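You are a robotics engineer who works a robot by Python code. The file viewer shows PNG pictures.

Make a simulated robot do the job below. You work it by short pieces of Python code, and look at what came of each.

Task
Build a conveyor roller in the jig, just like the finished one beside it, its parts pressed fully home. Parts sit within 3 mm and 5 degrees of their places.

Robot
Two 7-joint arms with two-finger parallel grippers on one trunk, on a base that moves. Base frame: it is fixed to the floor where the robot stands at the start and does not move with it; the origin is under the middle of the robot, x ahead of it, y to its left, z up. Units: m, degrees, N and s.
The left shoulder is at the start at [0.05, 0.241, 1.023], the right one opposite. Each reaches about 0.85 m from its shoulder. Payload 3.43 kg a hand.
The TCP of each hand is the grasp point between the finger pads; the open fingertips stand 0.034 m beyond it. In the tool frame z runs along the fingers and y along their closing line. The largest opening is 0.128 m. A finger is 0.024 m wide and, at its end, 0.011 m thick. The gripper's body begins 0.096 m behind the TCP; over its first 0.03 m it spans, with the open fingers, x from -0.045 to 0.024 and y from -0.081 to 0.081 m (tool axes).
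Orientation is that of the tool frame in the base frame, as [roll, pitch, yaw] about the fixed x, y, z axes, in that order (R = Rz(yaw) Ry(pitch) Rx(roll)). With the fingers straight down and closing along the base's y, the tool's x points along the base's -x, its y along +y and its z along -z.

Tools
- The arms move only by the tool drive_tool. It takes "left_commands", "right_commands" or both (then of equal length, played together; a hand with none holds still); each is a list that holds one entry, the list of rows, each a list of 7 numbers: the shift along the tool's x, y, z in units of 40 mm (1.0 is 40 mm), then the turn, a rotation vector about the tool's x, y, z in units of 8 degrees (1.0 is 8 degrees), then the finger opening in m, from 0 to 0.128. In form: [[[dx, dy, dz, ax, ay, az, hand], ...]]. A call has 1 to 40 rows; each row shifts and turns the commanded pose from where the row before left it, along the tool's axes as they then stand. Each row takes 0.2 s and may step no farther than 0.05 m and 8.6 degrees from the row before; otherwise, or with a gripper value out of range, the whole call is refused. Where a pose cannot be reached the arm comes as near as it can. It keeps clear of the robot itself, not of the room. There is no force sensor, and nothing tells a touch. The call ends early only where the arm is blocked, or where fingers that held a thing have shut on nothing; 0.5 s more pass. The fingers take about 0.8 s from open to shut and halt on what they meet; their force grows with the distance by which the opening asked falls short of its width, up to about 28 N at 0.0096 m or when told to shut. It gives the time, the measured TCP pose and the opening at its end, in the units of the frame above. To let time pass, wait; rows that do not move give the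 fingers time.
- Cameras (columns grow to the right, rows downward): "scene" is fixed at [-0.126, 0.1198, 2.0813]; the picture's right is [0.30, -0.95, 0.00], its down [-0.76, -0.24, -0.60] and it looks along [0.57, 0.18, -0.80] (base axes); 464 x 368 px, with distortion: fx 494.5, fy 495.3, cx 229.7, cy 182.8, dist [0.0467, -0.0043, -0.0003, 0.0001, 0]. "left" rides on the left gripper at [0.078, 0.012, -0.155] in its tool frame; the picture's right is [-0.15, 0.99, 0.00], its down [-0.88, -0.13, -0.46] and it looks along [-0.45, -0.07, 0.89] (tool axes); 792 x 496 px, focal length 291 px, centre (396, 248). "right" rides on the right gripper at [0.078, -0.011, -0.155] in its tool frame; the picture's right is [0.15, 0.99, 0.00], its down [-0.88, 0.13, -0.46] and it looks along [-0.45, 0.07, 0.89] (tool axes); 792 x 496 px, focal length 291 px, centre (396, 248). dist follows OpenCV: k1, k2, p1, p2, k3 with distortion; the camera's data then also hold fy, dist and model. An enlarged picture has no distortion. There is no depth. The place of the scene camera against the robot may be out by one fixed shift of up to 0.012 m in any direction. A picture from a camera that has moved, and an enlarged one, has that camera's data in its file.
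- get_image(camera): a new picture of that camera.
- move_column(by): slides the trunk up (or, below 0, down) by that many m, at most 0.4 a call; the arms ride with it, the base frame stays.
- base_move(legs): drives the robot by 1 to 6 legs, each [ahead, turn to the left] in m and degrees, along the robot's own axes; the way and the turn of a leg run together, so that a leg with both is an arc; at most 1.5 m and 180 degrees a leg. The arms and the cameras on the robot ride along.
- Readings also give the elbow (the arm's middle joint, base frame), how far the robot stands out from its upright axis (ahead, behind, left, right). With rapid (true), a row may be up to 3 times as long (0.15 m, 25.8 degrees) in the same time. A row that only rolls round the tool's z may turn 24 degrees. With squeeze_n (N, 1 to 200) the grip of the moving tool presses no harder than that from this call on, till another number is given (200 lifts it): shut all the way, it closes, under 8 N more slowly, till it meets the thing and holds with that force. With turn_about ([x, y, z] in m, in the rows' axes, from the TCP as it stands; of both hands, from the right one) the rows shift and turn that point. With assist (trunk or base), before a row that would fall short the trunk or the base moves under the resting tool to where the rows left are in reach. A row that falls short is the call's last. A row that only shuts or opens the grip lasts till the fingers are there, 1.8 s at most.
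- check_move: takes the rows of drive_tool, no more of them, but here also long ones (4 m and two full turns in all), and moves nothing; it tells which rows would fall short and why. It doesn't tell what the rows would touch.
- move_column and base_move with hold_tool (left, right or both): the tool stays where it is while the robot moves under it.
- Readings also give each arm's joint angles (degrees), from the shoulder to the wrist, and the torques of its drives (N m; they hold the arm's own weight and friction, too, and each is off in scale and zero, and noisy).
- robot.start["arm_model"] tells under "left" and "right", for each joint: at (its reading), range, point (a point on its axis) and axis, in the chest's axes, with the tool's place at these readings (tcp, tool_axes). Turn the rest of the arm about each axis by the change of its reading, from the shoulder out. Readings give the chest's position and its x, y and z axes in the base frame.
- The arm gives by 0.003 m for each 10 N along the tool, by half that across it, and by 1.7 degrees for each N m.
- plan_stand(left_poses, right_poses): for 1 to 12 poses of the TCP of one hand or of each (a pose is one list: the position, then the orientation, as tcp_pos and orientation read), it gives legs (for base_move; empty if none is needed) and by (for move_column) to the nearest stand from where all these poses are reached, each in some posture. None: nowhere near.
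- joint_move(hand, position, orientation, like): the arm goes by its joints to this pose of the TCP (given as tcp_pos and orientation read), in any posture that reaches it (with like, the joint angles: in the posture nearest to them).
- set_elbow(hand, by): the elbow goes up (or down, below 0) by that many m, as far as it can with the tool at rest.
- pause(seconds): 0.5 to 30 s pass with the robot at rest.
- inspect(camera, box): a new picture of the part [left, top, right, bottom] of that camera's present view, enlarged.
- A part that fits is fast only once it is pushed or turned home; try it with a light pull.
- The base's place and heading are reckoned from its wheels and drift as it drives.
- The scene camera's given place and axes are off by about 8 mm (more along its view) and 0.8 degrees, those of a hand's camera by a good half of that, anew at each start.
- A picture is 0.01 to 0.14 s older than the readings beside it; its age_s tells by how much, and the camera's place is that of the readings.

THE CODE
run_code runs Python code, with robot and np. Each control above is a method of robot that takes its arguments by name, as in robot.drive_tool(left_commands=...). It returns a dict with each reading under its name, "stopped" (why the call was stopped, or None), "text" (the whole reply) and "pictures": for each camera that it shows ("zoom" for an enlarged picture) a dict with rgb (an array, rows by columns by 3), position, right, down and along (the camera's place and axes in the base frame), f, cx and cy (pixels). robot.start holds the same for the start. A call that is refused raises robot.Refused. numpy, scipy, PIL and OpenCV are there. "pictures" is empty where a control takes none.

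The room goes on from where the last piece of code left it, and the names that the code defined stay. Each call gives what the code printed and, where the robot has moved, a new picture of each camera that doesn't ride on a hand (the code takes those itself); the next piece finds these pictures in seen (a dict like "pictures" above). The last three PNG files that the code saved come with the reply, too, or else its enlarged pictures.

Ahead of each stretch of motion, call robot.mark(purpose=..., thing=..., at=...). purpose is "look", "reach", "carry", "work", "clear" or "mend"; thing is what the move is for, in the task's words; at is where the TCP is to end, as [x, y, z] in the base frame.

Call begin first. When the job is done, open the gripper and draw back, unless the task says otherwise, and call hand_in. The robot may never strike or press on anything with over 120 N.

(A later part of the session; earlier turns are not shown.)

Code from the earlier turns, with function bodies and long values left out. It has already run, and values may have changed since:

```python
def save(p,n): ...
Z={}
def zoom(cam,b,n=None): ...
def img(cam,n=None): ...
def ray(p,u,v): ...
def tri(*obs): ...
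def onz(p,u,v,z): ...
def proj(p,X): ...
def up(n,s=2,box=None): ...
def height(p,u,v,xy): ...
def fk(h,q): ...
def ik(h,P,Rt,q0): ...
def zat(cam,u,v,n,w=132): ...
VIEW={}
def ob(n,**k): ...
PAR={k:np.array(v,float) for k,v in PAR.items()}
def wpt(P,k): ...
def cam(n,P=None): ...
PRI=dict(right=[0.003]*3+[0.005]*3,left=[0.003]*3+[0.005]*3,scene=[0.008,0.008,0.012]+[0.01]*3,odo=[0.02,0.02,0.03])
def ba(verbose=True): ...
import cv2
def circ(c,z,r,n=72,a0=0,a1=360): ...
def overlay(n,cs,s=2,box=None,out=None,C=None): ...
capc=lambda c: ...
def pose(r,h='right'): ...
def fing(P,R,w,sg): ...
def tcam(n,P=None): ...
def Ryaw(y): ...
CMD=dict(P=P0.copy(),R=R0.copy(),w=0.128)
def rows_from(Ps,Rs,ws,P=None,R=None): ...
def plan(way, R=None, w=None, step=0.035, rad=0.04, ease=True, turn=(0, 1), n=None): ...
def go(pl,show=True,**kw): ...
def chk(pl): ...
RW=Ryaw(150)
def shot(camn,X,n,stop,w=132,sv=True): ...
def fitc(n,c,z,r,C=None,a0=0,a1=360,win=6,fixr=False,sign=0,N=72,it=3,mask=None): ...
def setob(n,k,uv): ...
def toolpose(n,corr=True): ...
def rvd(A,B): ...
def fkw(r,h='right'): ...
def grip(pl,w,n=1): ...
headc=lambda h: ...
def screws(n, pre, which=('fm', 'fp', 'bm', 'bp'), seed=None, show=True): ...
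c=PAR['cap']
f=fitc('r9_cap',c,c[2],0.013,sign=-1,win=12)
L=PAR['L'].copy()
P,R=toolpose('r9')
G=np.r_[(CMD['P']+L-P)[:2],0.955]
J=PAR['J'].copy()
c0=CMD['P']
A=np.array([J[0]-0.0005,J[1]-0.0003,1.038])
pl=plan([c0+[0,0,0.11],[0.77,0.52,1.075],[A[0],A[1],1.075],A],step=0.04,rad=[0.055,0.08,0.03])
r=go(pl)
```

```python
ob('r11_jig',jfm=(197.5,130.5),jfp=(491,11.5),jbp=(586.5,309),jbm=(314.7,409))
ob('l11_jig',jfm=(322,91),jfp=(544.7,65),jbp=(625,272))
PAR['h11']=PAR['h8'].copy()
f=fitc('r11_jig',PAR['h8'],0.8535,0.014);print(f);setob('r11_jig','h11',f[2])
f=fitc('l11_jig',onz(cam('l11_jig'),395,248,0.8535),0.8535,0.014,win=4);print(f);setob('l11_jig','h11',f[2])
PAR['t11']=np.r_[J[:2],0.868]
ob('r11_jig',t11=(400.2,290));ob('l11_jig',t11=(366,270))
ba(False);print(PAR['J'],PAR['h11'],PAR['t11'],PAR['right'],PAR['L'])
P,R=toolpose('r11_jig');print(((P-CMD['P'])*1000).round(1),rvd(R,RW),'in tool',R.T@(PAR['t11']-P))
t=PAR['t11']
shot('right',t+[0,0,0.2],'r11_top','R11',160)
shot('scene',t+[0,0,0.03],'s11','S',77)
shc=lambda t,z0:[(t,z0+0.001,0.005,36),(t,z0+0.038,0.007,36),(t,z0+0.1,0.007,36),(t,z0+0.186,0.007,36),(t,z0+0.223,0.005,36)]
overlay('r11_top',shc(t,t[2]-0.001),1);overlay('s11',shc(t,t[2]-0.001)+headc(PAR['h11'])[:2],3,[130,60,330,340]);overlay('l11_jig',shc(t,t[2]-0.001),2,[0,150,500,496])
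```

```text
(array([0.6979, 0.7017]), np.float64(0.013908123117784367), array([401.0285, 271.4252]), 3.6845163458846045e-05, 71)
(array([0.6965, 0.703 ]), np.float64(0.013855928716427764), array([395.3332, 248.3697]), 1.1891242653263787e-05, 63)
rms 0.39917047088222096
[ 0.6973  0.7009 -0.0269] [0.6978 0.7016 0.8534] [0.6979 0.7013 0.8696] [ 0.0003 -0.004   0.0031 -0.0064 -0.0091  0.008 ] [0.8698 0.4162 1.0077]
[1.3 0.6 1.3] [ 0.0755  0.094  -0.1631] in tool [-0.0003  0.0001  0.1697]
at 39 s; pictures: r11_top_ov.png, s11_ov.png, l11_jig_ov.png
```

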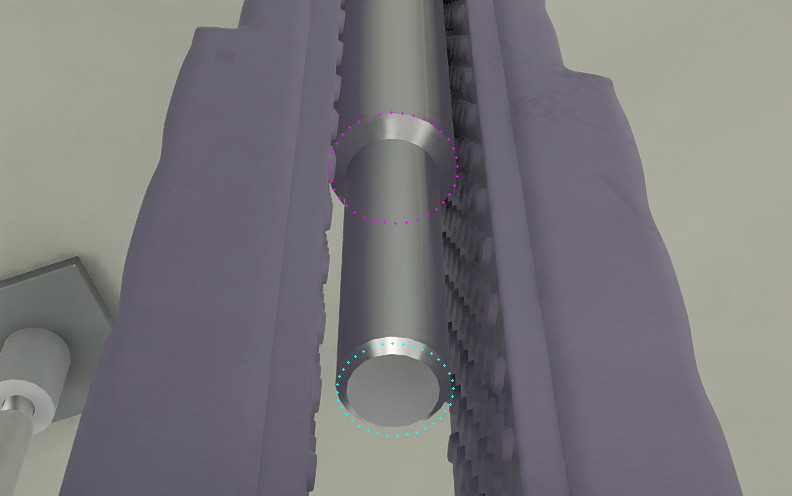

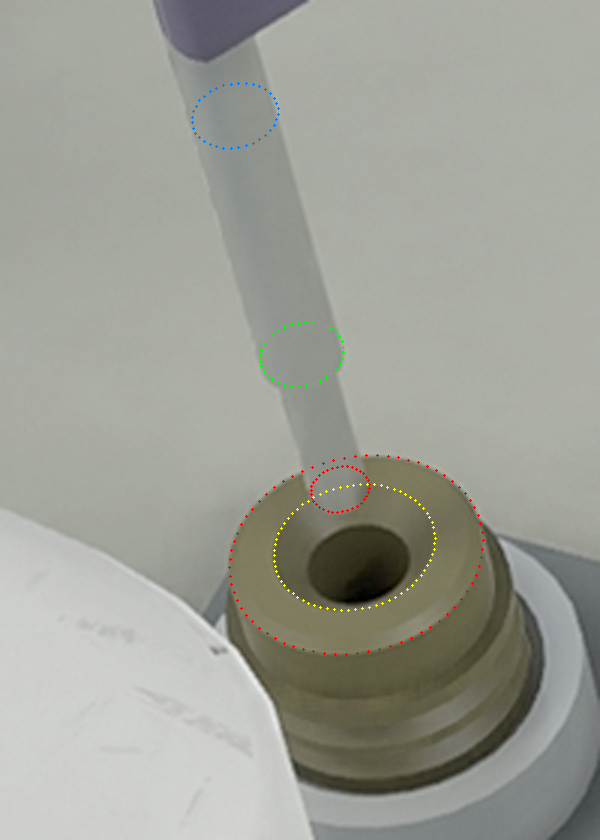

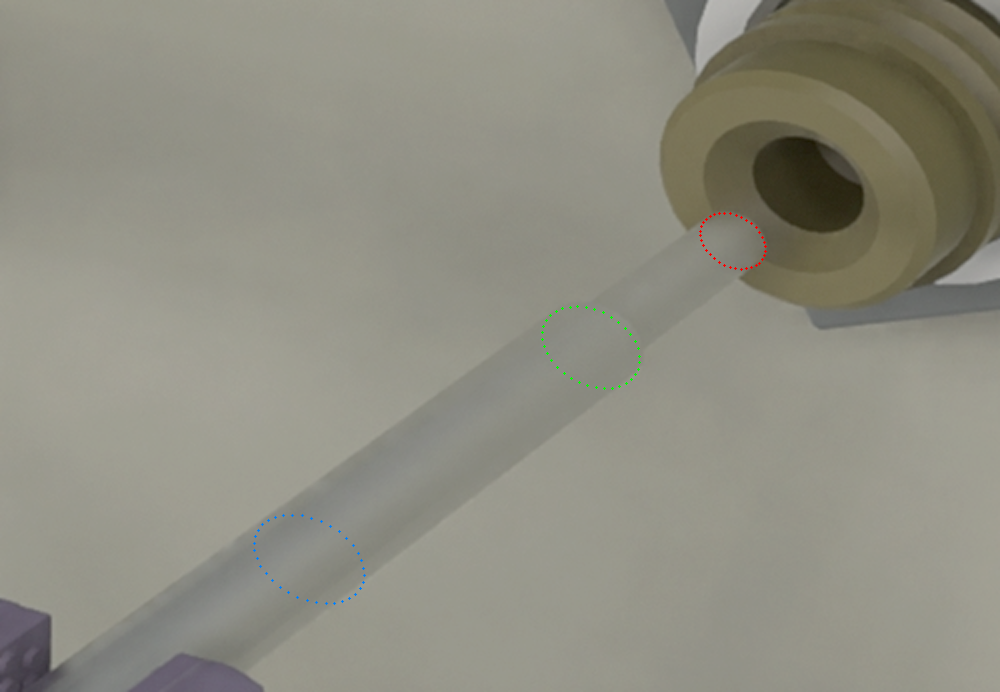

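```python
c0=CMD['P'];b=c0+[-0.0003,-0.0001,0]
robot.mark(purpose='work',thing='press the long shaft home in the drive head',at=(b-[0,0,0.072]).tolist())
zs=[0.006,0.018,0.030,0.038,0.044,0.050,0.056,0.062,0.067,0.072,0.076,0.076]
r=go(([b-[0,0,z] for z in zs],[RW]*len(zs),[0]*len(zs)))
shot('right',np.r_[J[:2],0.83],'r12_jig','R12',200);shot('right',np.r_[J[:2],1.0],'r12_top','R12',160);shot('left',np.r_[J[:2],0.85],'l12_jig','L12')
print(proj(cam('r12_jig'),[wpt(PAR,k) for k in ('jfm','jfp','jbp','jbm')]),proj(cam('r12_top'),np.r_[J[:2],1.0197]))
P,R=toolpose('r12_jig');print(((P-CMD['P'])*1000).round(1),rvd(R,RW))
```

```text
stopped None t 41.9 cmd [0.6962 0.7005 0.962 ] meas-cmd mm [1.5 1.6 4.5] rot [ 0.09 -0.05 -0.1 ] open 0.0137 
 q [108.2, 3.6, -105.5, 88.8, -71.1, 76.7, -69.4] tq [10.05, 1.41, 3.25, -1.57, -0.01, -0.16, 0.03] elbow [0.6273, 0.4161, 1.2635] chest [0.284, 0.6576, 1.173]
[[203.7253 133.723 ]
 [487.9731  19.0755]
 [577.4398 301.3566]
 [318.4397 393.4558]] [395.0535 376.4866]
[2.  0.3 6. ] [ 0.1016 -0.1197 -0.1362]
at 42 s; pictures: scene, r12_jig.png, r12_top.png, l12_jig.png
```

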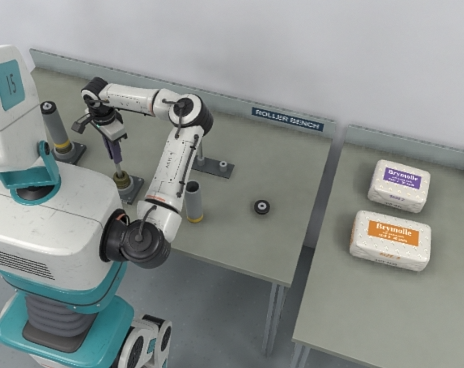

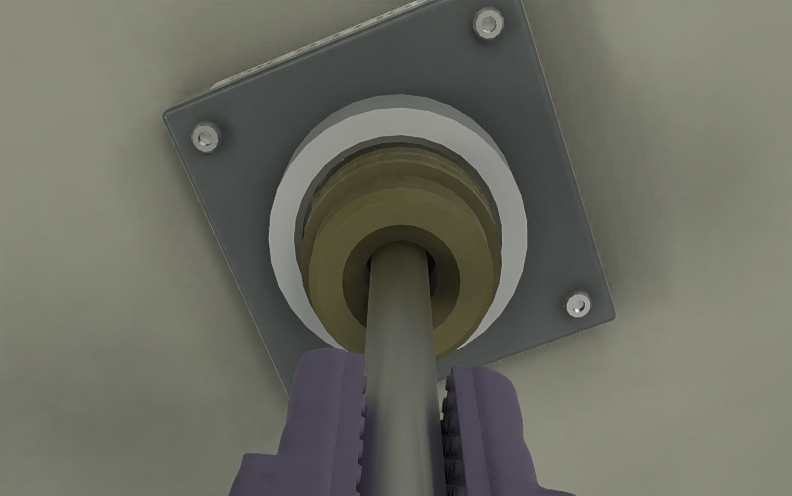

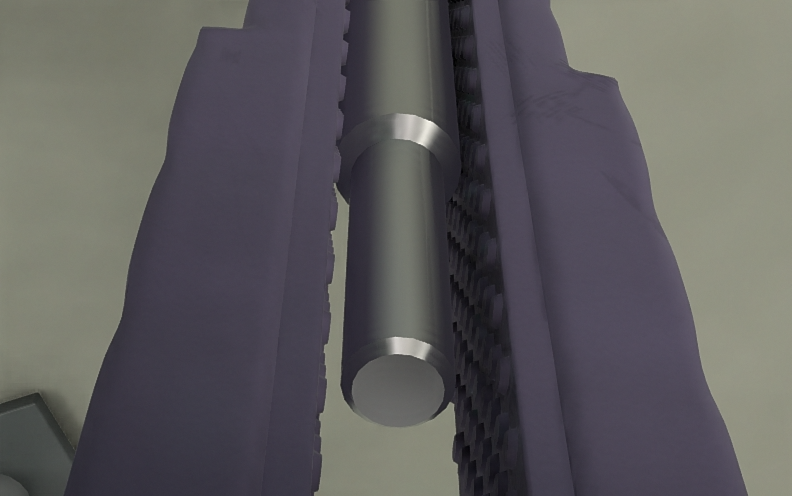

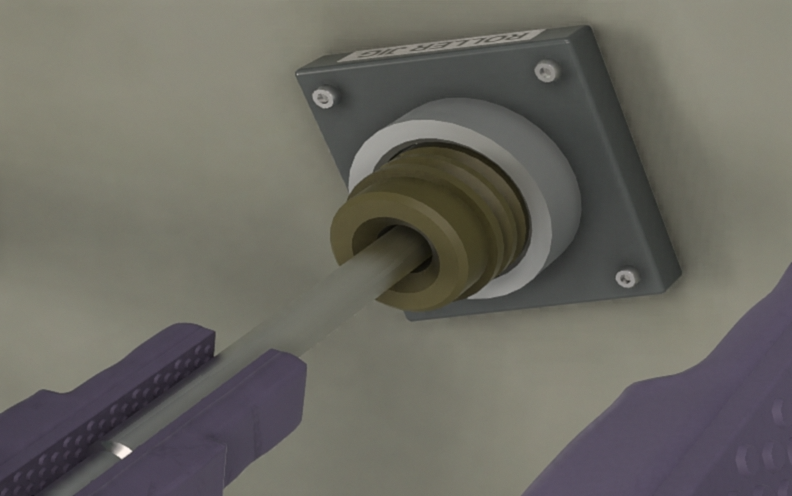

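```python
ob('r12_jig',jfm=(205,138.5),jfp=(488,24),jbp=(578.3,305.5))
ob('l12_jig',jfm=(323,98),jfp=(545.5,72),jbp=(626,278.5))
shot('left',np.r_[J[:2],1.0],'l12_top','L12')
print(proj(cam('l12_top'),np.r_[J[:2],1.0197]))
ba(False)
P,R=toolpose('r12_jig');P1,R1=toolpose('r11_jig');print(P-P1,rvd(R,RW))
for n,uv in (('r11_top',(393,391)),('r12_top',(398,391))):
    C=tcam(n);o,d=ray(C,*uv);print(o+d*(-0.0522-o[2])/d[2])
```

```text
[338.824  289.0189]
rms 0.39300030409289427
[-0.0004 -0.0003 -0.0716] [ 0.1187 -0.0464 -0.1488]
[-0.0001  0.0001 -0.0522]
[-0.0001  0.0001 -0.0522]
at 42 s; pictures: l12_top.png
```

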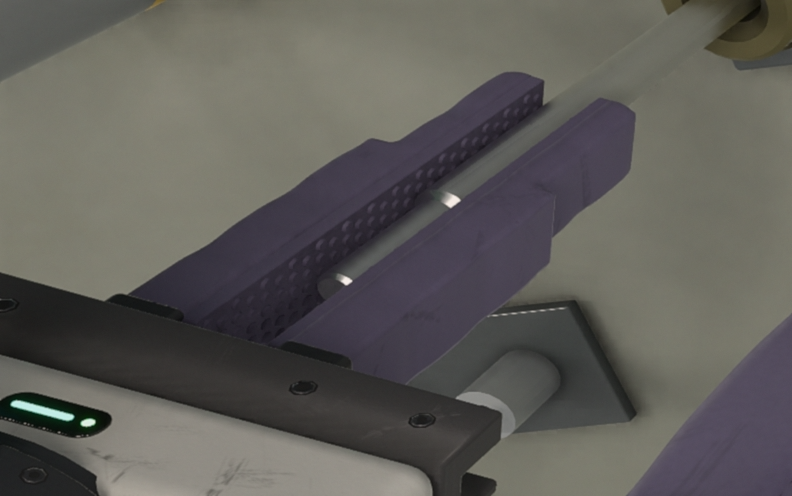

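```python
n0=b-[0,0,0.0716]
robot.mark(purpose='work',thing='press the long shaft home and try it with a light pull',at=n0.tolist())
def zmove(base,zs,w=None,**kw):
    w=CMD['w'] if w is None else w
    return go(([np.array(base)+[0,0,z] for z in zs],[CMD['R']]*len(zs),[w]*len(zs)),**kw)
r=zmove(n0,[-0.007,-0.010,-0.010])
shot('right',np.r_[J[:2],0.83],'r13_jig','R13',200);shot('right',np.r_[J[:2],1.0],'r13_top','R13',160)
r=zmove(n0,[-0.005,0.0,0.003])
shot('right',np.r_[J[:2],0.83],'r14_jig','R14',200);shot('right',np.r_[J[:2],1.0],'r14_top','R14',160);shot('left',np.r_[J[:2],0.85],'l14_jig','L14')
def rimfit(n,**k): return fitc(n,PAR['J'],PAR['zh'][0]+0.010,0.034,win=8,**k)
for s in ('12','13','14'):
    n='r%s_jig'%s;f0=rimfit(n,a0=40,a1=260);f=fitc(n,f0[0]+PAR['h11'][:2]-PAR['J'][:2],0.8535,0.014,win=8,a0=40,a1=260)
    C=tcam('r%s_top'%s);g=fitc('r%s_top'%s,[0,0],-0.0522,0.004,C=C,win=5)
    print(s,'rim',f0[0],round(f0[1],5),'head-rim',(f[0]-f0[0])*1000,round(f[1],5),'tip in tool',g[0]*1000,g[1],'z',toolpose(n)[0][2])
```

```text
stopped None t 42.6 cmd [0.6962 0.7005 0.9564] meas-cmd mm [ 1.5  2.  10.1] rot [-0.05 -0.09 -0.2 ] open 0.0138 
 q [108.1, 3.4, -105.5, 88.6, -71.1, 76.8, -69.4] tq [6.4, -0.73, 0.84, -0.03, -0.24, -0.63, 0.1] elbow [0.6301, 0.4134, 1.2643] chest [0.2835, 0.6574, 1.173]
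stopped None t 43.5 cmd [0.6962 0.7005 0.9694] meas-cmd mm [0.6 1.1 0.5] rot [ 0.09 -0.05 -0.1 ] open 0.0137 
 q [108.4, 3.7, -105.1, 88.8, -70.9, 77.1, -69.4] tq [12.35, 2.77, 5.26, -2.47, 0.11, 0.04, 0.02] elbow [0.6291, 0.414, 1.2674] chest [0.2834, 0.6561, 1.1734]
12 rim [0.6976 0.7008] 0.03402 head-rim [0.3206 0.5678] 0.01391 tip in tool [-0.0668  0.0254] 0.004013590345877251 z 0.967837797441089
13 rim [0.6976 0.7   ] 0.03403 head-rim [0.2869 0.669 ] 0.01391 tip in tool [-0.0601  0.0903] 0.004008808082322444 z 0.9678556961729489
14 rim [0.6983 0.7003] 0.03399 head-rim [0.3291 0.6629] 0.01389 tip in tool [-0.0602  0.095 ] 0.004004908753549765 z 0.9708304245910457
at 44 s; pictures: scene, r14_jig.png, r14_top.png, l14_jig.png
```

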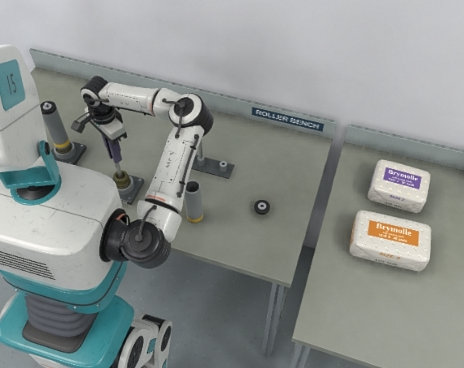

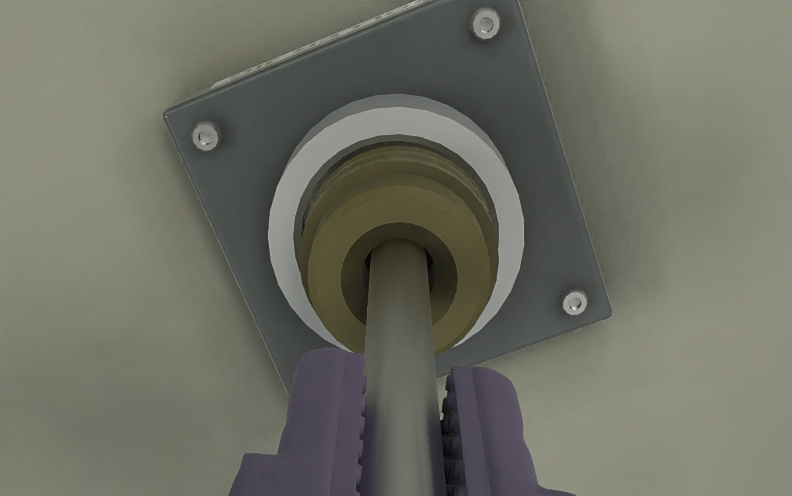

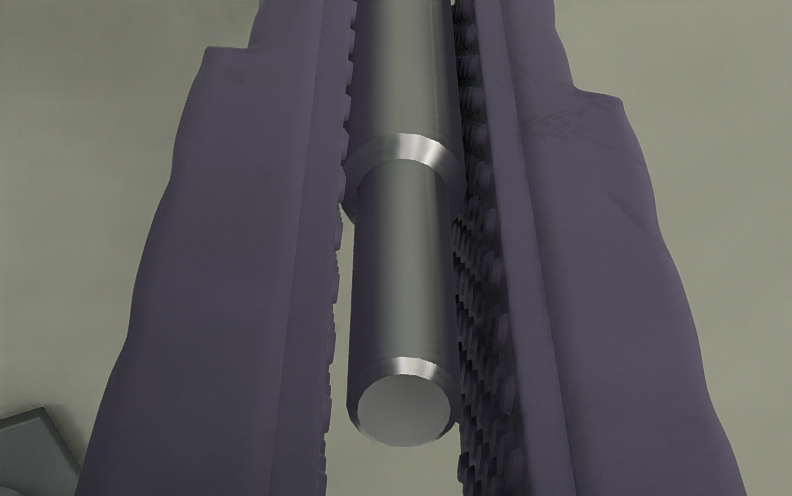

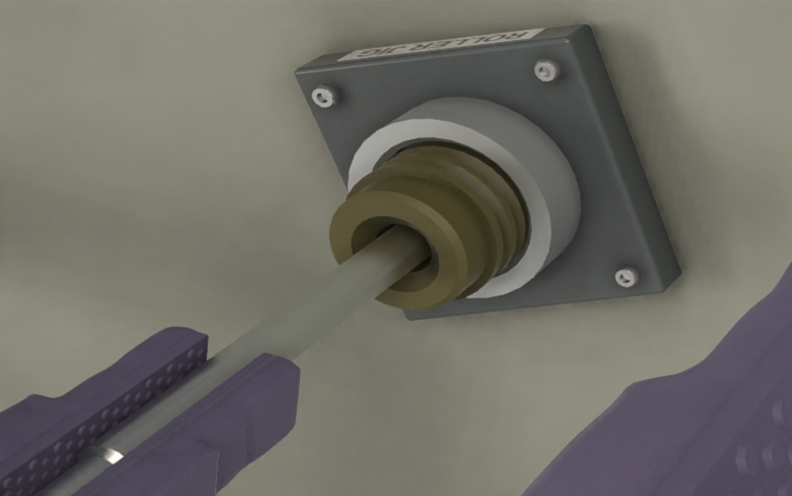

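```python
robot.mark(purpose='work',thing='lift the long shaft clear and press it home again',at=n0.tolist())
r=zmove(n0,[0.015,0.04,0.058,0.062,0.055,0.042,0.032,0.023,0.014,0.006,0.0,-0.006,-0.012,-0.012])
shot('right',np.r_[J[:2],0.83],'r15_jig','R15',200);shot('right',np.r_[J[:2],1.0],'r15_top','R15',160);zoom('left',[130,205,262,288],'l15');VIEW['l15']=('left','L15')
r=zmove(n0,[-0.006,-0.001,0.0012])
shot('right',np.r_[J[:2],0.83],'r16_jig','R16',200);shot('right',np.r_[J[:2],1.0],'r16_top','R16',160);zoom('left',[130,205,262,288],'l16');VIEW['l16']=('left','L16')
for s in ('15','16'):
    n='r%s_jig'%s;f0=rimfit(n,a0=40,a1=260);f=fitc(n,f0[0]+PAR['h11'][:2]-PAR['J'][:2],0.8535,0.014,win=8,a0=40,a1=260)
    C=tcam('r%s_top'%s);g=fitc('r%s_top'%s,[0,0],-0.0522,0.004,C=C,win=5)
    print(s,'rim',f0[0],round(f0[1],5),'head-rim',(f[0]-f0[0])*1000,round(f[1],5),'tip in tool',g[0]*1000,g[1],'z',toolpose(n)[0][2])
def shift(a,b,box):
    A=cv2.cvtColor(np.asarray(Z[a]['rgb']).astype('uint8'),cv2.COLOR_RGB2GRAY).astype('float32');B=cv2.cvtColor(np.asarray(Z[b]['rgb']).astype('uint8'),cv2.COLOR_RGB2GRAY).astype('float32')
    T=A[box[1]:box[3],box[0]:box[2]];m=cv2.matchTemplate(B,T,cv2.TM_CCOEFF_NORMED);y,x=np.unravel_index(m.argmax(),m.shape)
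    W=np.array([[1,0,x],[0,1,y]],'float32');cc,W=cv2.findTransformECC(T,B,W,cv2.MOTION_TRANSLATION,(3,50,1e-5),None,3)
    return np.array([W[0,2]-box[0],W[1,2]-box[1]]).round(2)
save(Z['l15'],'l15.png');save(Z['l16'],'l16.png')
```

```text
stopped None t 46.4 cmd [0.6962 0.7005 0.9544] meas-cmd mm [ 0.2  2.5 13.4] rot [-0.01 -0.22 -0.2 ] open 0.0138 
 q [108.1, 3.4, -105.5, 88.6, -71.2, 76.9, -69.3] tq [5.08, -0.64, -0.3, -0.54, -0.25, -0.64, 0.01] elbow [0.6307, 0.4173, 1.2643] chest [0.2814, 0.6577, 1.1726]
stopped None t 47.4 cmd [0.6962 0.7005 0.9676] meas-cmd mm [1.3 1.7 1. ] rot [ 0.09 -0.05 -0.1 ] open 0.0137 
 q [108.3, 3.8, -105.2, 89.1, -71.1, 77.0, -69.2] tq [12.54, 2.53, 5.36, -2.04, 0.1, 0.08, 0.06] elbow [0.6308, 0.4135, 1.2665] chest [0.2826, 0.6577, 1.1719]
15 rim [0.6983 0.7002] 0.03398 head-rim [0.2496 0.4901] 0.01389 tip in tool [-0.1024  0.1226] 0.00400652705829159 z 0.9674249323504754
16 rim [0.6969 0.7015] 0.03401 head-rim [0.0138 0.2538] 0.01388 tip in tool [-0.11    0.0855] 0.00400679547545169 z 0.9686301531347522
at 47 s; pictures: scene, r16_top.png, l15.png, l16.png
```

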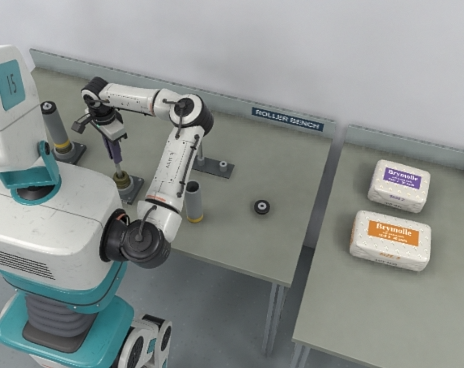

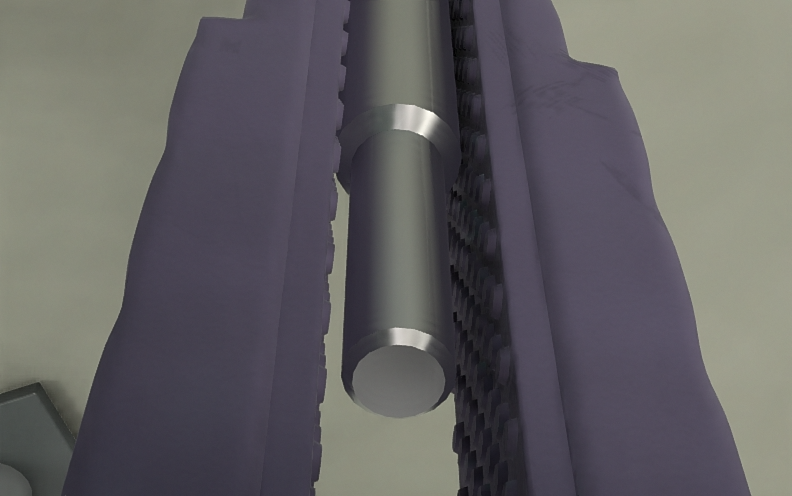

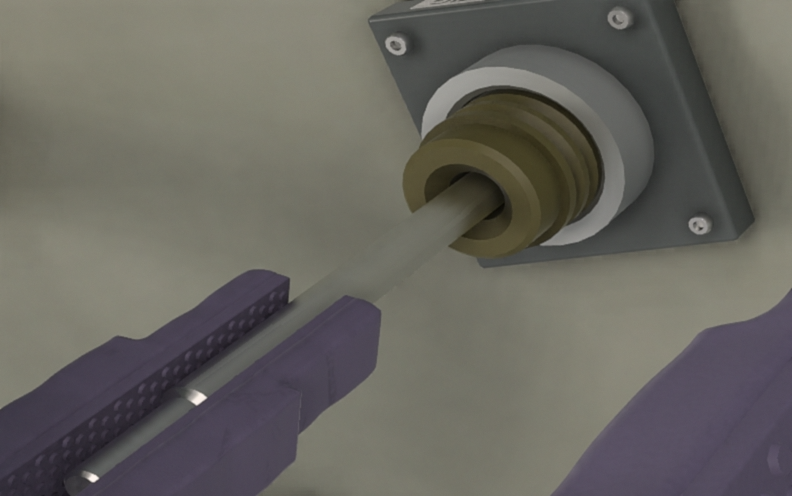

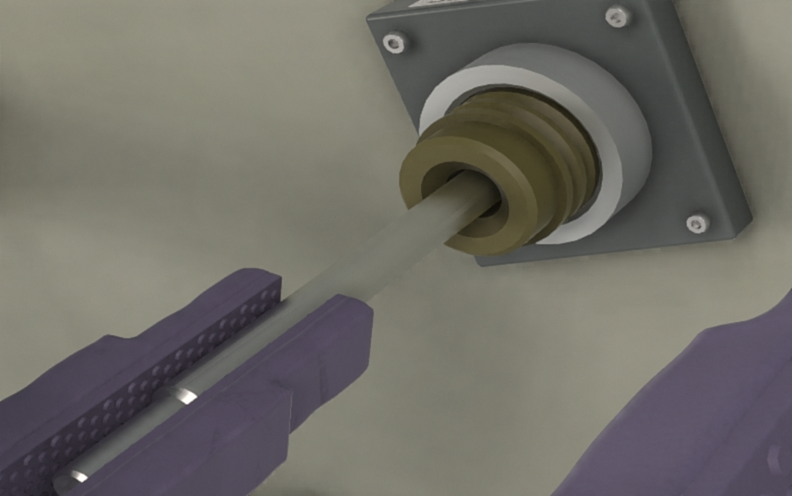

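```python
robot.mark(purpose='work',thing='set the long shaft on its stop',at=n0.tolist())
r=zmove(n0,[-0.002,-0.005,-0.001],show=False)
robot.mark(purpose='clear',thing='long shaft',at=(n0+[0,0,0.1]).tolist())
r=go(grip(None,0.05),show=False)
T=PAR['tube'].copy();print(T)
robot.mark(purpose='reach',thing='roller tube',at=[float(T[0]),float(T[1]),0.912])
c0=CMD['P'];A=np.array([T[0]-0.0007,T[1]-0.0003,0.995])
pl=plan([c0+[0,0,0.135],[A[0],A[1],1.075],A],w=0.085,step=0.04,rad=[0.05,0.06]);print(len(pl[0]));chk(pl)
r=go(pl)
shot('right',None,'r17','R17');shot('right',T-[0,0,0.05],'r17_tube','R17',200);shot('left',np.r_[J[:2],0.94],'l17','L17',170)
print(proj(cam('r17_tube'),T))
```

```text
[0.6645 0.4451 0.938 ]
13
every row is in reach
stopped None t 52.0 cmd [0.6638 0.4448 0.995 ] meas-cmd mm [-0.3  1.4 -0.3] rot [ 0.05  0.09 -0.2 ] open 0.0845 
 q [114.5, 52.3, -106.9, 120.7, -75.8, 85.0, -84.3] tq [9.47, -1.63, 4.67, -1.27, 0.09, -0.01, 0.06] elbow [0.5208, 0.1827, 1.2521] chest [0.284, 0.6564, 1.1727]
[394.2263 326.5082]
at 52 s; pictures: scene, r17.png, r17_tube.png, l17.png
```

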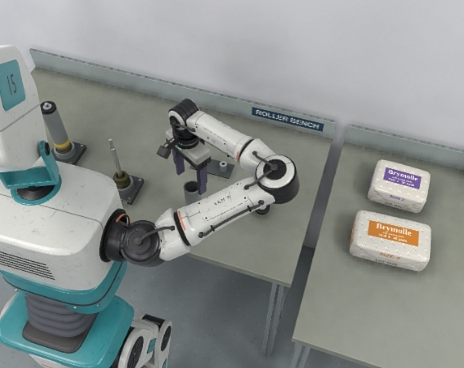

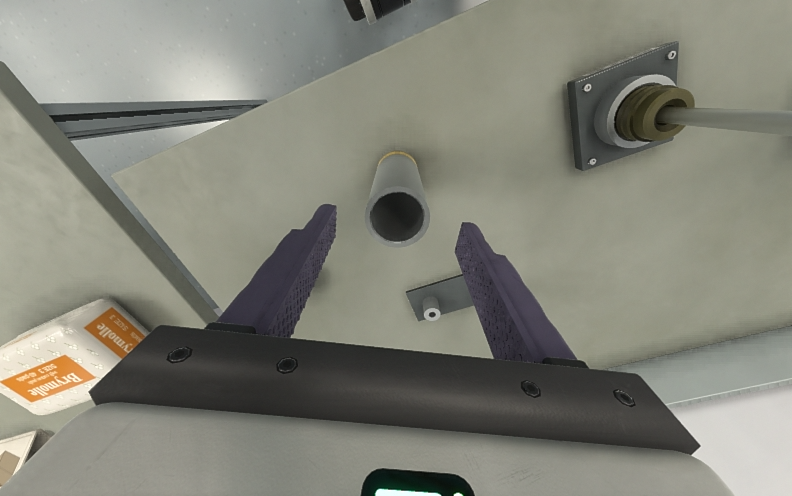

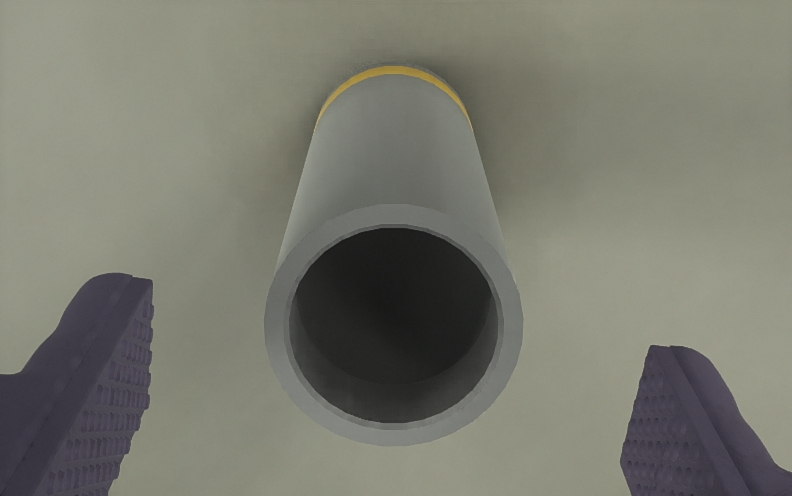

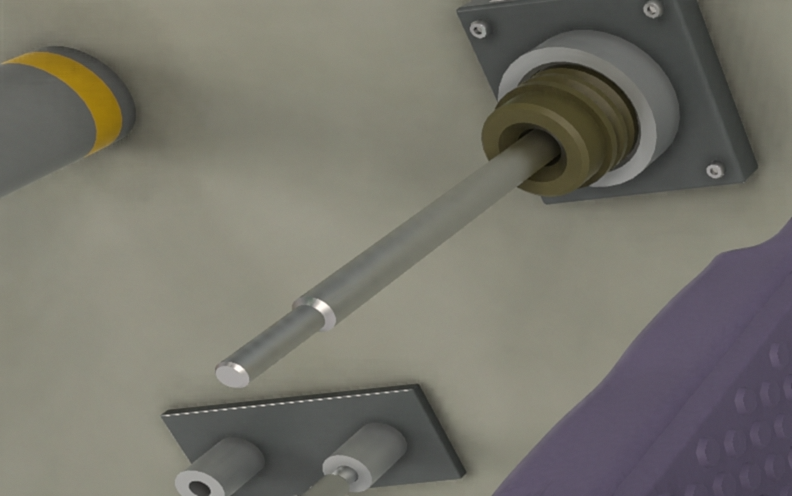

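```python
ob('l17',jfm=(478,30),jfp=(652,10),jbp=(714.5,171.5))
ba(False)
print('shaft tip',onz(cam('l17'),231.5,377,1.0199),PAR['J'])
f=fitc('r17_tube',T,T[2],0.025,win=5);print(f)
P,R=toolpose('r17');Tn=np.r_[f[0],T[2]];print(((P-CMD['P'])*1000).round(1),rvd(R,RW),'in tool',R.T@(Tn-P))
G=np.r_[(CMD['P']+Tn-P)[:2],0.912];print(G)
robot.mark(purpose='reach',thing='roller tube',at=G.tolist())
r=go(plan([G],step=0.03))
shot('right',T-[0,0,0.05],'r18_tube','R18',300)
f=fitc('r18_tube',Tn,T[2],0.025,win=6);print(f)
P,R=toolpose('r18_tube');print('in tool',R.T@(np.r_[f[0],T[2]]-P))
```

```text
rms 0.3883020118071731
shaft tip [0.6976 0.7006 1.0199] [ 0.6976  0.7008 -0.0274]
(array([0.6653, 0.4446]), np.float64(0.024825627820535927), array([392.9405, 331.0604]), 3.8320915051860346e-05, 72)
[ 0.8  0.6 -0.5] [ 0.0032  0.1839 -0.1107] in tool [-0.0012 -0.0004  0.0564]
[0.6645 0.4439 0.912 ]
stopped None t 53.4 cmd [0.6645 0.4439 0.912 ] meas-cmd mm [-0.   1.7  0. ] rot [ 0.05  0.09 -0.1 ] open 0.0845 
 q [105.8, 51.5, -113.2, 121.5, -87.0, 75.8, -82.3] tq [9.5, -1.22, 4.64, -0.55, 0.04, -0.02, 0.01] elbow [0.5336, 0.1838, 1.2195] chest [0.2828, 0.6562, 1.1716]
(array([0.666 , 0.4447]), np.float64(0.024980574941542794), array([397.0279, 363.2829]), 4.5692553785725565e-05, 71)
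in tool [-0.0006 -0.0003 -0.025 ]
at 53 s; pictures: scene, r18_tube.png
```

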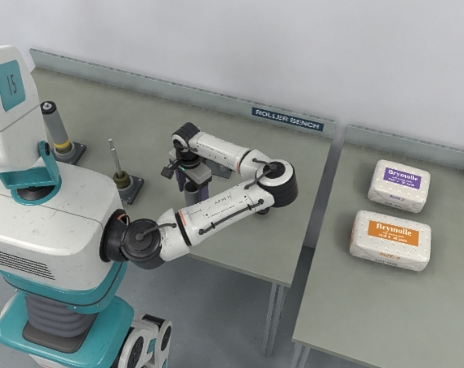

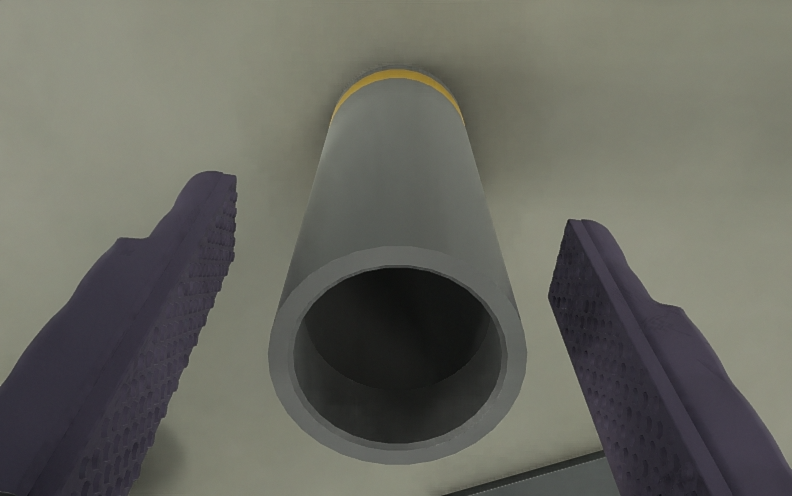

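```python
r=go(grip(None,0.035));assert 0.045<r['right_opening']<0.052
J=PAR['J'].copy()
robot.mark(purpose='carry',thing='roller tube over the shaft onto the drive head',at=[float(J[0]),float(J[1]),0.972])
c0=CMD['P'];A=np.array([J[0]-0.0015,J[1]-0.0002,1.166])
pl=plan([c0+[0,0,0.14],[0.680,0.57,1.19],[A[0],A[1],1.19],A],step=0.045,rad=[0.1,0.07,0.024]);print(len(pl[0]))
t=robot.check_move(right_commands=[rows_from(*pl)])['text'];print(t);assert 'every row' in t
r=go(pl)
shot('right',A-[0,0,0.06],'r19_tube','R19',300);shot('left',np.r_[J[:2],1.03],'l19','L19',170);shot('scene',np.r_[J[:2],1.05],'s19','S',77)
```

```text
stopped None t 54.5 cmd [0.6645 0.4439 0.912 ] meas-cmd mm [0.1 1.3 0.1] rot [ 0.05  0.09 -0.1 ] open 0.0491 
 q [105.8, 51.6, -113.1, 121.4, -87.0, 75.9, -82.4] tq [9.5, -1.03, 4.52, -0.42, 0.12, 0.0, 0.02] elbow [0.5336, 0.1838, 1.2195] chest [0.2827, 0.6563, 1.1716]
13
every row is in reach
stopped None t 57.5 cmd [0.6961 0.7006 1.166 ] meas-cmd mm [2.3 1.7 1.3] rot [-0.   0.  -0.1] open 0.049 
 q [125.3, 1.5, -94.2, 71.9, -55.4, 97.9, -78.4] tq [10.88, 4.51, 4.23, -3.68, 0.01, 0.01, -0.01] elbow [0.5875, 0.4241, 1.3489] chest [0.2841, 0.6562, 1.1726]
at 58 s; pictures: scene, r19_tube.png, l19.png, s19.png
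```

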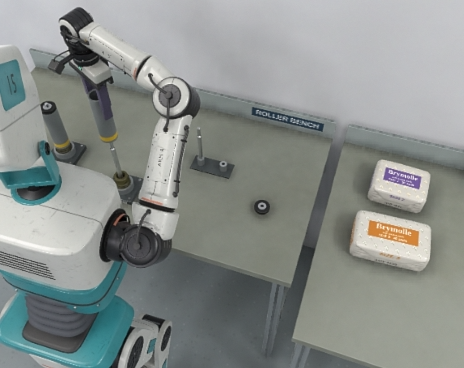

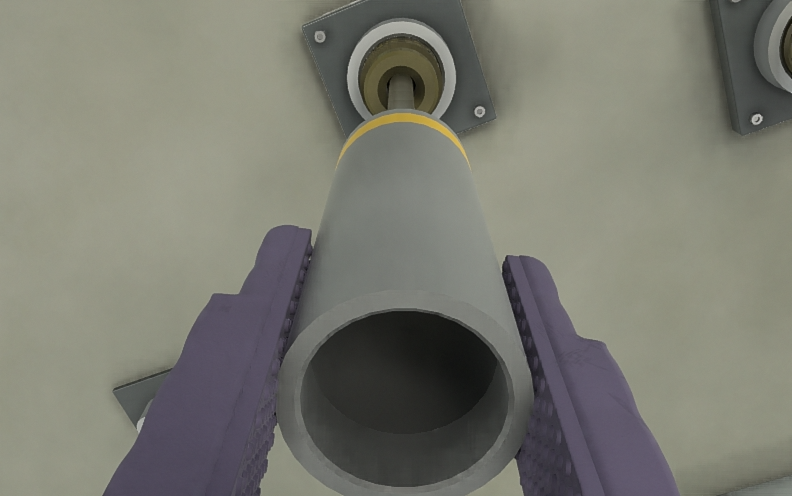

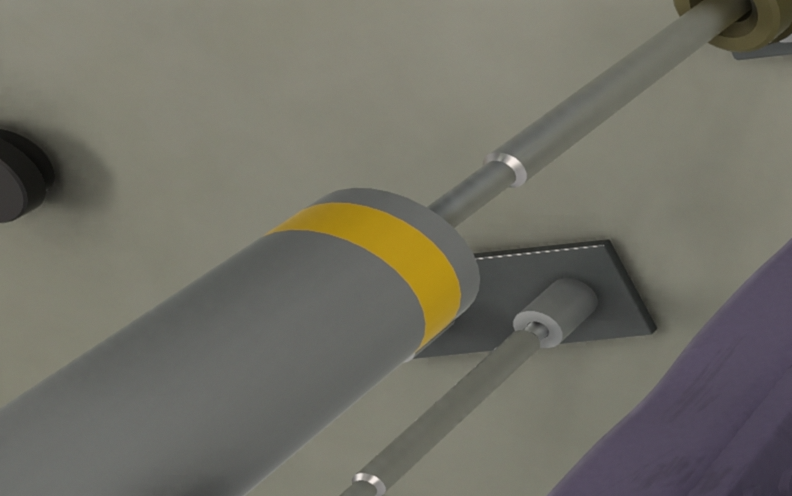

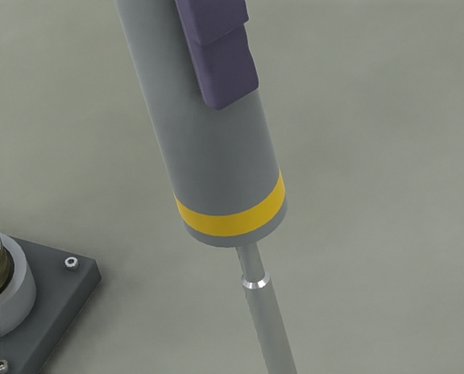

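```python
A2=np.array([A[0]-0.0003,A[1]-0.0003,0.994])
r=go(plan([A2],step=0.035))
shot('right',np.r_[J[:2],0.83],'r20_jig','R20',200);shot('left',np.r_[J[:2],0.85],'l20_jig','L20');shot('scene',np.r_[J[:2],0.89],'s20','S',77)
shot('right',np.r_[J[:2],1.0],'r20_top','R20',200)
print(proj(cam('r20_jig'),[wpt(PAR,k) for k in ('jfm','jfp','jbp','jbm')]),proj(cam('l20_jig'),[wpt(PAR,k) for k in ('jfm','jfp','jbp')]))
for n in ('r20_jig','l20_jig','r20_top'): save(Z[n],n+'.png')
```

```text
stopped None t 59.4 cmd [0.6958 0.7003 0.994 ] meas-cmd mm [-0.7  1.1  1. ] rot [ 0.05  0.09 -0.1 ] open 0.049 
 q [112.6, 3.7, -105.6, 88.5, -66.4, 77.6, -70.8] tq [11.73, 2.12, 4.69, -2.85, -0.01, -0.01, 0.08] elbow [0.6235, 0.415, 1.2883] chest [0.2841, 0.6563, 1.1724]
[[217.6448 141.4643]
 [480.8481  35.0384]
 [564.4387 298.0003]
 [322.8053 384.891 ]] [[321.6481  95.1219]
 [544.8407  69.2023]
 [625.1443 276.2765]]
at 59 s; pictures: scene, r20_jig.png, l20_jig.png, r20_top.png
```

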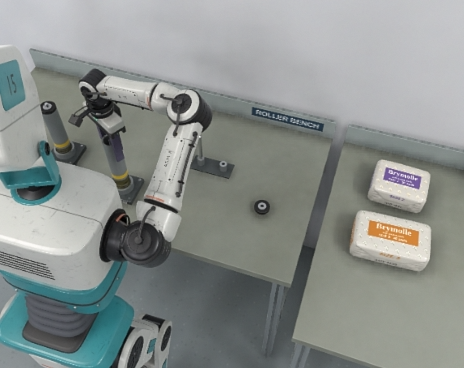

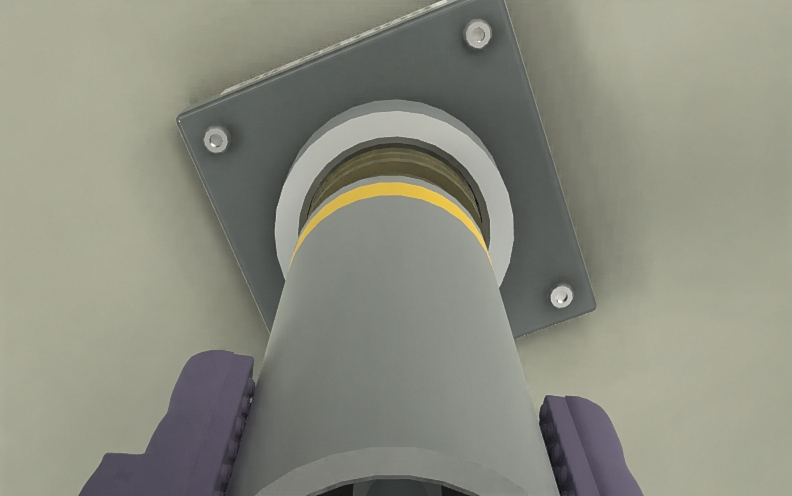

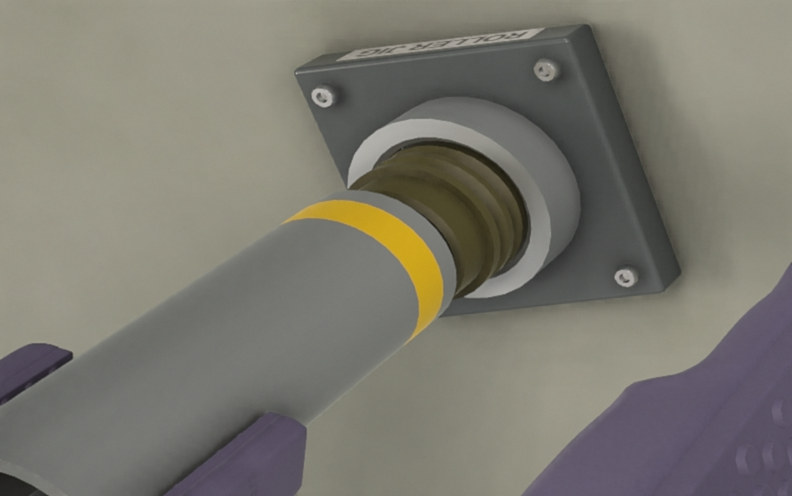

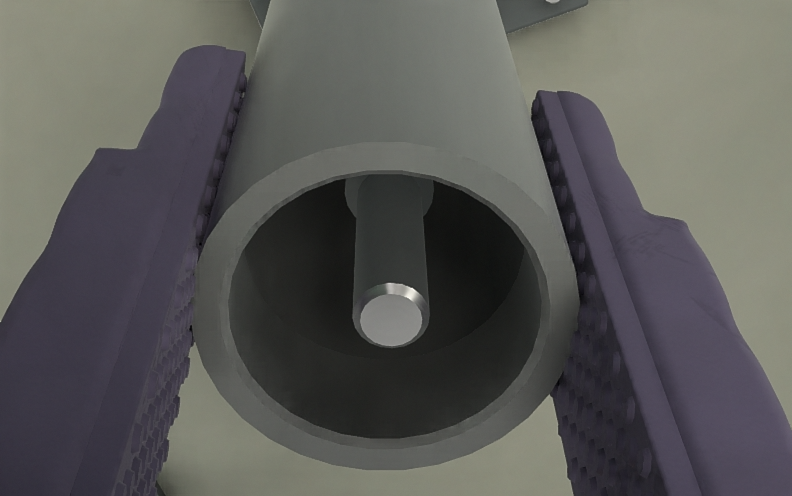

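```python
ob('r20_jig',jfm=(215.5,140.5),jfp=(478.3,34.5),jbp=(561.5,297))
ob('l20_jig',jfm=(322,97),jfp=(545,70.5),jbp=(625.3,277.5))
ba(False);J=PAR['J'].copy()
def facing(n,c,half=70):
    d=cam(n)['position'][:2]-np.array(c[:2]);a=np.degrees(np.arctan2(d[1],d[0]));return dict(a0=a-half,a1=a+half)
def tric(ns,c,z,r,win=4,half=70,pr=True):
    X=np.r_[c[:2],z]
    for it in range(3):
        o=[]
        for n in ns:
            f=fitc(n,X,X[2],r,fixr=True,win=win,**facing(n,X,half));o.append((cam(n),*f[2]))
        X,e=tri(*o)
    return X,e
Xb,e=tric(['r20_jig','l20_jig'],J,0.860+0.022,0.025);print('band top',Xb,e,'J',J)
Xl,e=tric(['r20_jig','l20_jig'],Xb,Xb[2]-0.014,0.025,win=3);print('band low',Xl,e)
for n in ('r20_jig','l20_jig','s20'): print(n,'rim',fitc(n,J,PAR['zh'][0]+0.01,0.034,fixr=True,win=4,**facing(n,J,90))[0],'band',fitc(n,Xb,Xb[2],0.025,fixr=True,win=4,**facing(n,J))[0])
print('head ledge',fitc('l20_jig',J,0.8375,0.025,fixr=True,win=3,**facing('l20_jig',J)))
f=fitc('r20_top',Xb,Xb[2]+0.138,0.025,win=6);print('top',f)
f=fitc('r20_top',J,1.0199,0.004,win=8);print('shaft',f)
overlay('l20_jig',[(Xb,Xb[2],0.025),(Xb,Xb[2]-0.022,0.025),(J,0.8375,0.025),(J,0.8175,0.034)],3,[260,100,600,360])
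```

```text
rms 0.38293564491777454
band top [0.6966 0.6999 0.8829] [0.0001, 0.0001] J [ 0.6975  0.7007 -0.0272]
band low [0.6966 0.6999 0.8689] [0.0001, 0.0001]
r20_jig rim [0.6974 0.7006] band [0.6965 0.6998]
l20_jig rim [0.6977 0.7001] band [0.6966 0.6998]
s20 rim [0.6978 0.7015] band [0.6966 0.7005]
head ledge (array([0.6965, 0.7   ]), 0.025, array([416.1392, 230.7082]), 0.00036191969730992035, 43)
top (array([0.6957, 0.7001]), np.float64(0.024669938638790096), array([384.3325, 318.3862]), 3.832606433908439e-05, 69)
shaft (array([0.6969, 0.7005]), np.float64(0.003974256549533496), array([390.7844, 320.0448]), 1.6096806799900925e-05, 72)
at 59 s; pictures: l20_jig_ov.png
```

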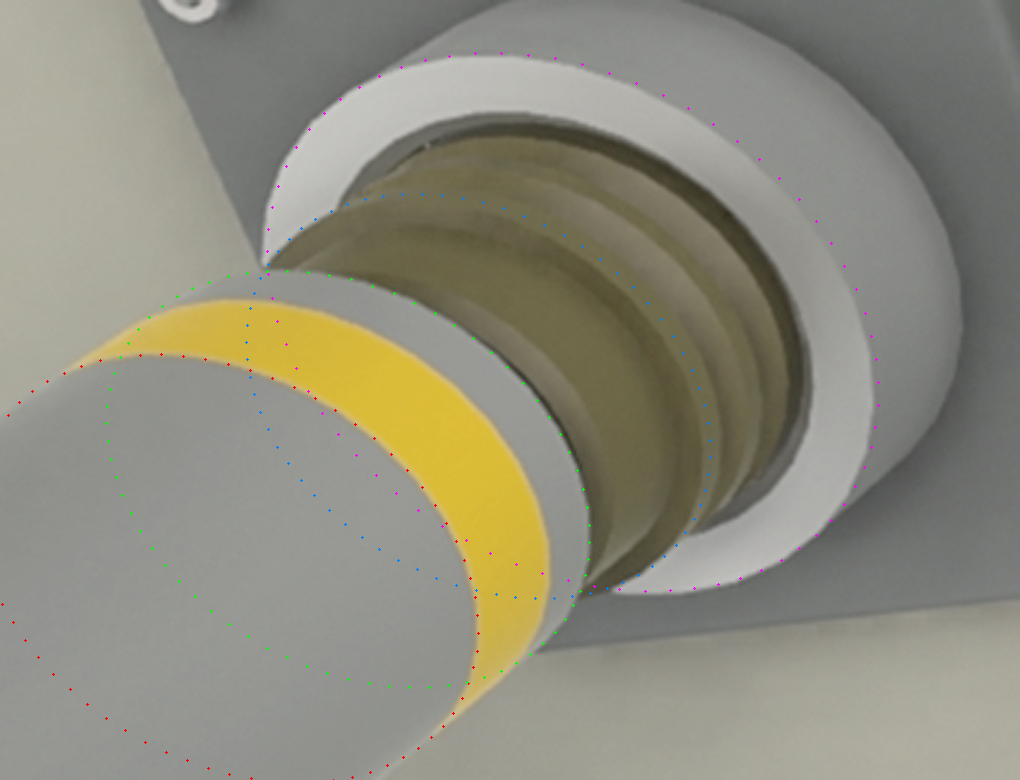

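```python
n1=CMD['P']+[0.0009,0.0009,-0.0233]
robot.mark(purpose='work',thing='press the tube home on the drive head',at=n1.tolist())
r=zmove(n1,[0.020,0.016,0.013,0.009,0.005,0.001,-0.003,-0.006,-0.006])
def rel(tag,zguess):
    shot('right',np.r_[J[:2],0.83],'r%s_jig'%tag,'R'+tag,200);shot('left',np.r_[J[:2],0.85],'l%s_jig'%tag,'L'+tag)
    ns=['r%s_jig'%tag,'l%s_jig'%tag]
    for n in ns: align(n)
    X,e=tric(ns,J,zguess,0.025,win=8);print('band top',X,e,'above floor',round((X[2]-PAR['zh'][0])*1000,2));return X
def align(n,c=None):
    # shift this view so that the jig's rim lies where the model has it
    s='v'+VIEW[n][1];PAR.setdefault(s,np.zeros(6));PRI[s]=[0.0008]*3+[0.0015]*3;c=PAR['J'] if c is None else c
    for w in (9,3):
        f=fitc(n,c,PAR['zh'][0]+0.01,0.034,fixr=True,win=w,sign=-1,**facing(n,c,95))
        p=Z[n];R=np.stack([p['right'],p['down'],p['along']],1);PAR[s][:3]+=R.T@np.r_[c[:2]-f[0],0]
zg=0.8829+(r['right_tcp_pos'][2]-0.995);print(zg)
X=rel('21',zg)
```

```text
stopped None t 61.4 cmd [0.6967 0.7012 0.9647] meas-cmd mm [-0.5  0.6  8.6] rot [-0.   0.  -0.2] open 0.049 
 q [110.4, 3.1, -107.0, 88.4, -68.4, 75.7, -70.3] tq [6.85, 0.64, 1.59, -1.31, -0.35, -0.71, 0.02] elbow [0.6275, 0.417, 1.2769] chest [0.283, 0.6557, 1.1727]
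0.8612000000000001
band top [0.6977 0.7009 0.8601] [0.0, 0.0] above floor 52.36
at 61 s; pictures: scene, r21_jig.png, l21_jig.png
```

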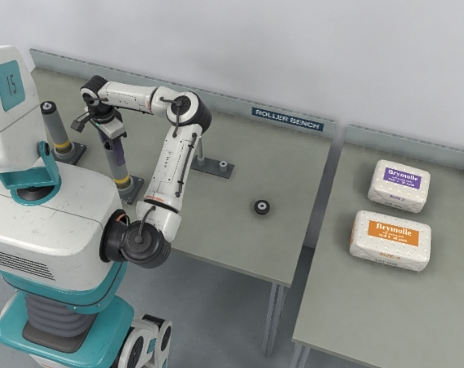

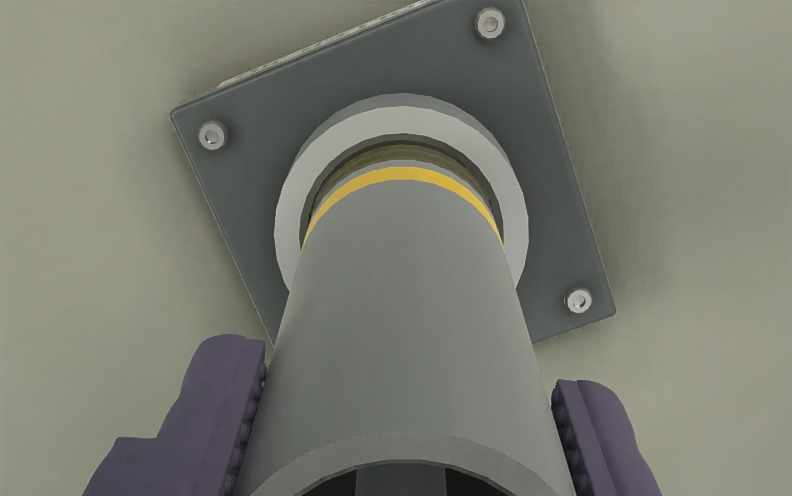

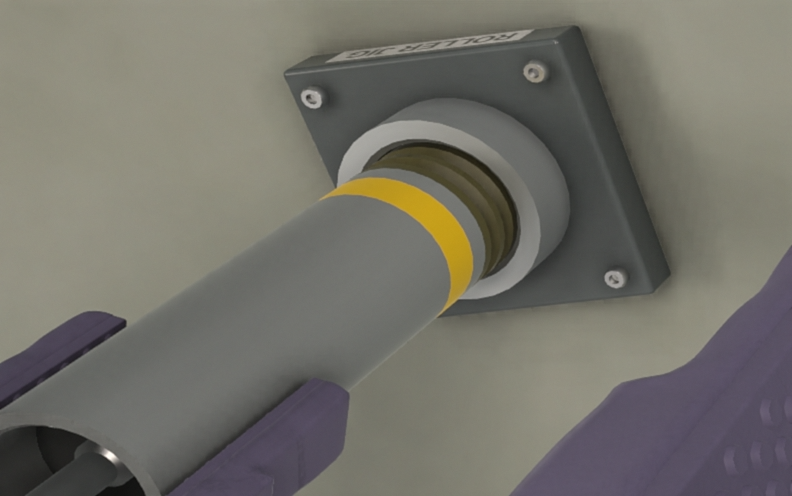

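```python
S=PAR['S']
Xs,e=tric(['r7_sample','l7_sample','r1_sample','s_bot'],S,0.8597,0.025,win=4,half=50);print('sample band',Xs,e,S,(Xs[2]-PAR['zh'][0])*1000)
r=zmove(n1,[-0.009,-0.012,-0.012])
X=rel('22',0.86)
```

```text
sample band [0.7742 0.9487 0.8601] [0.0001, 0.0001, 0.0003, 0.0003] [ 0.7742  0.9486 -0.0267] 52.334511625150235
stopped None t 62.1 cmd [0.6967 0.7012 0.9587] meas-cmd mm [-0.4  0.6 14.6] rot [-0.   0.  -0.2] open 0.049 
 q [110.2, 3.0, -107.0, 88.2, -68.5, 75.8, -70.4] tq [4.85, -1.18, -0.29, -0.21, -0.4, -0.93, 0.07] elbow [0.6271, 0.4179, 1.273] chest [0.2818, 0.6558, 1.1714]
band top [0.6979 0.7009 0.8598] [0.0, 0.0] above floor 52.01
at 62 s; pictures: scene, r22_jig.png, l22_jig.png
```

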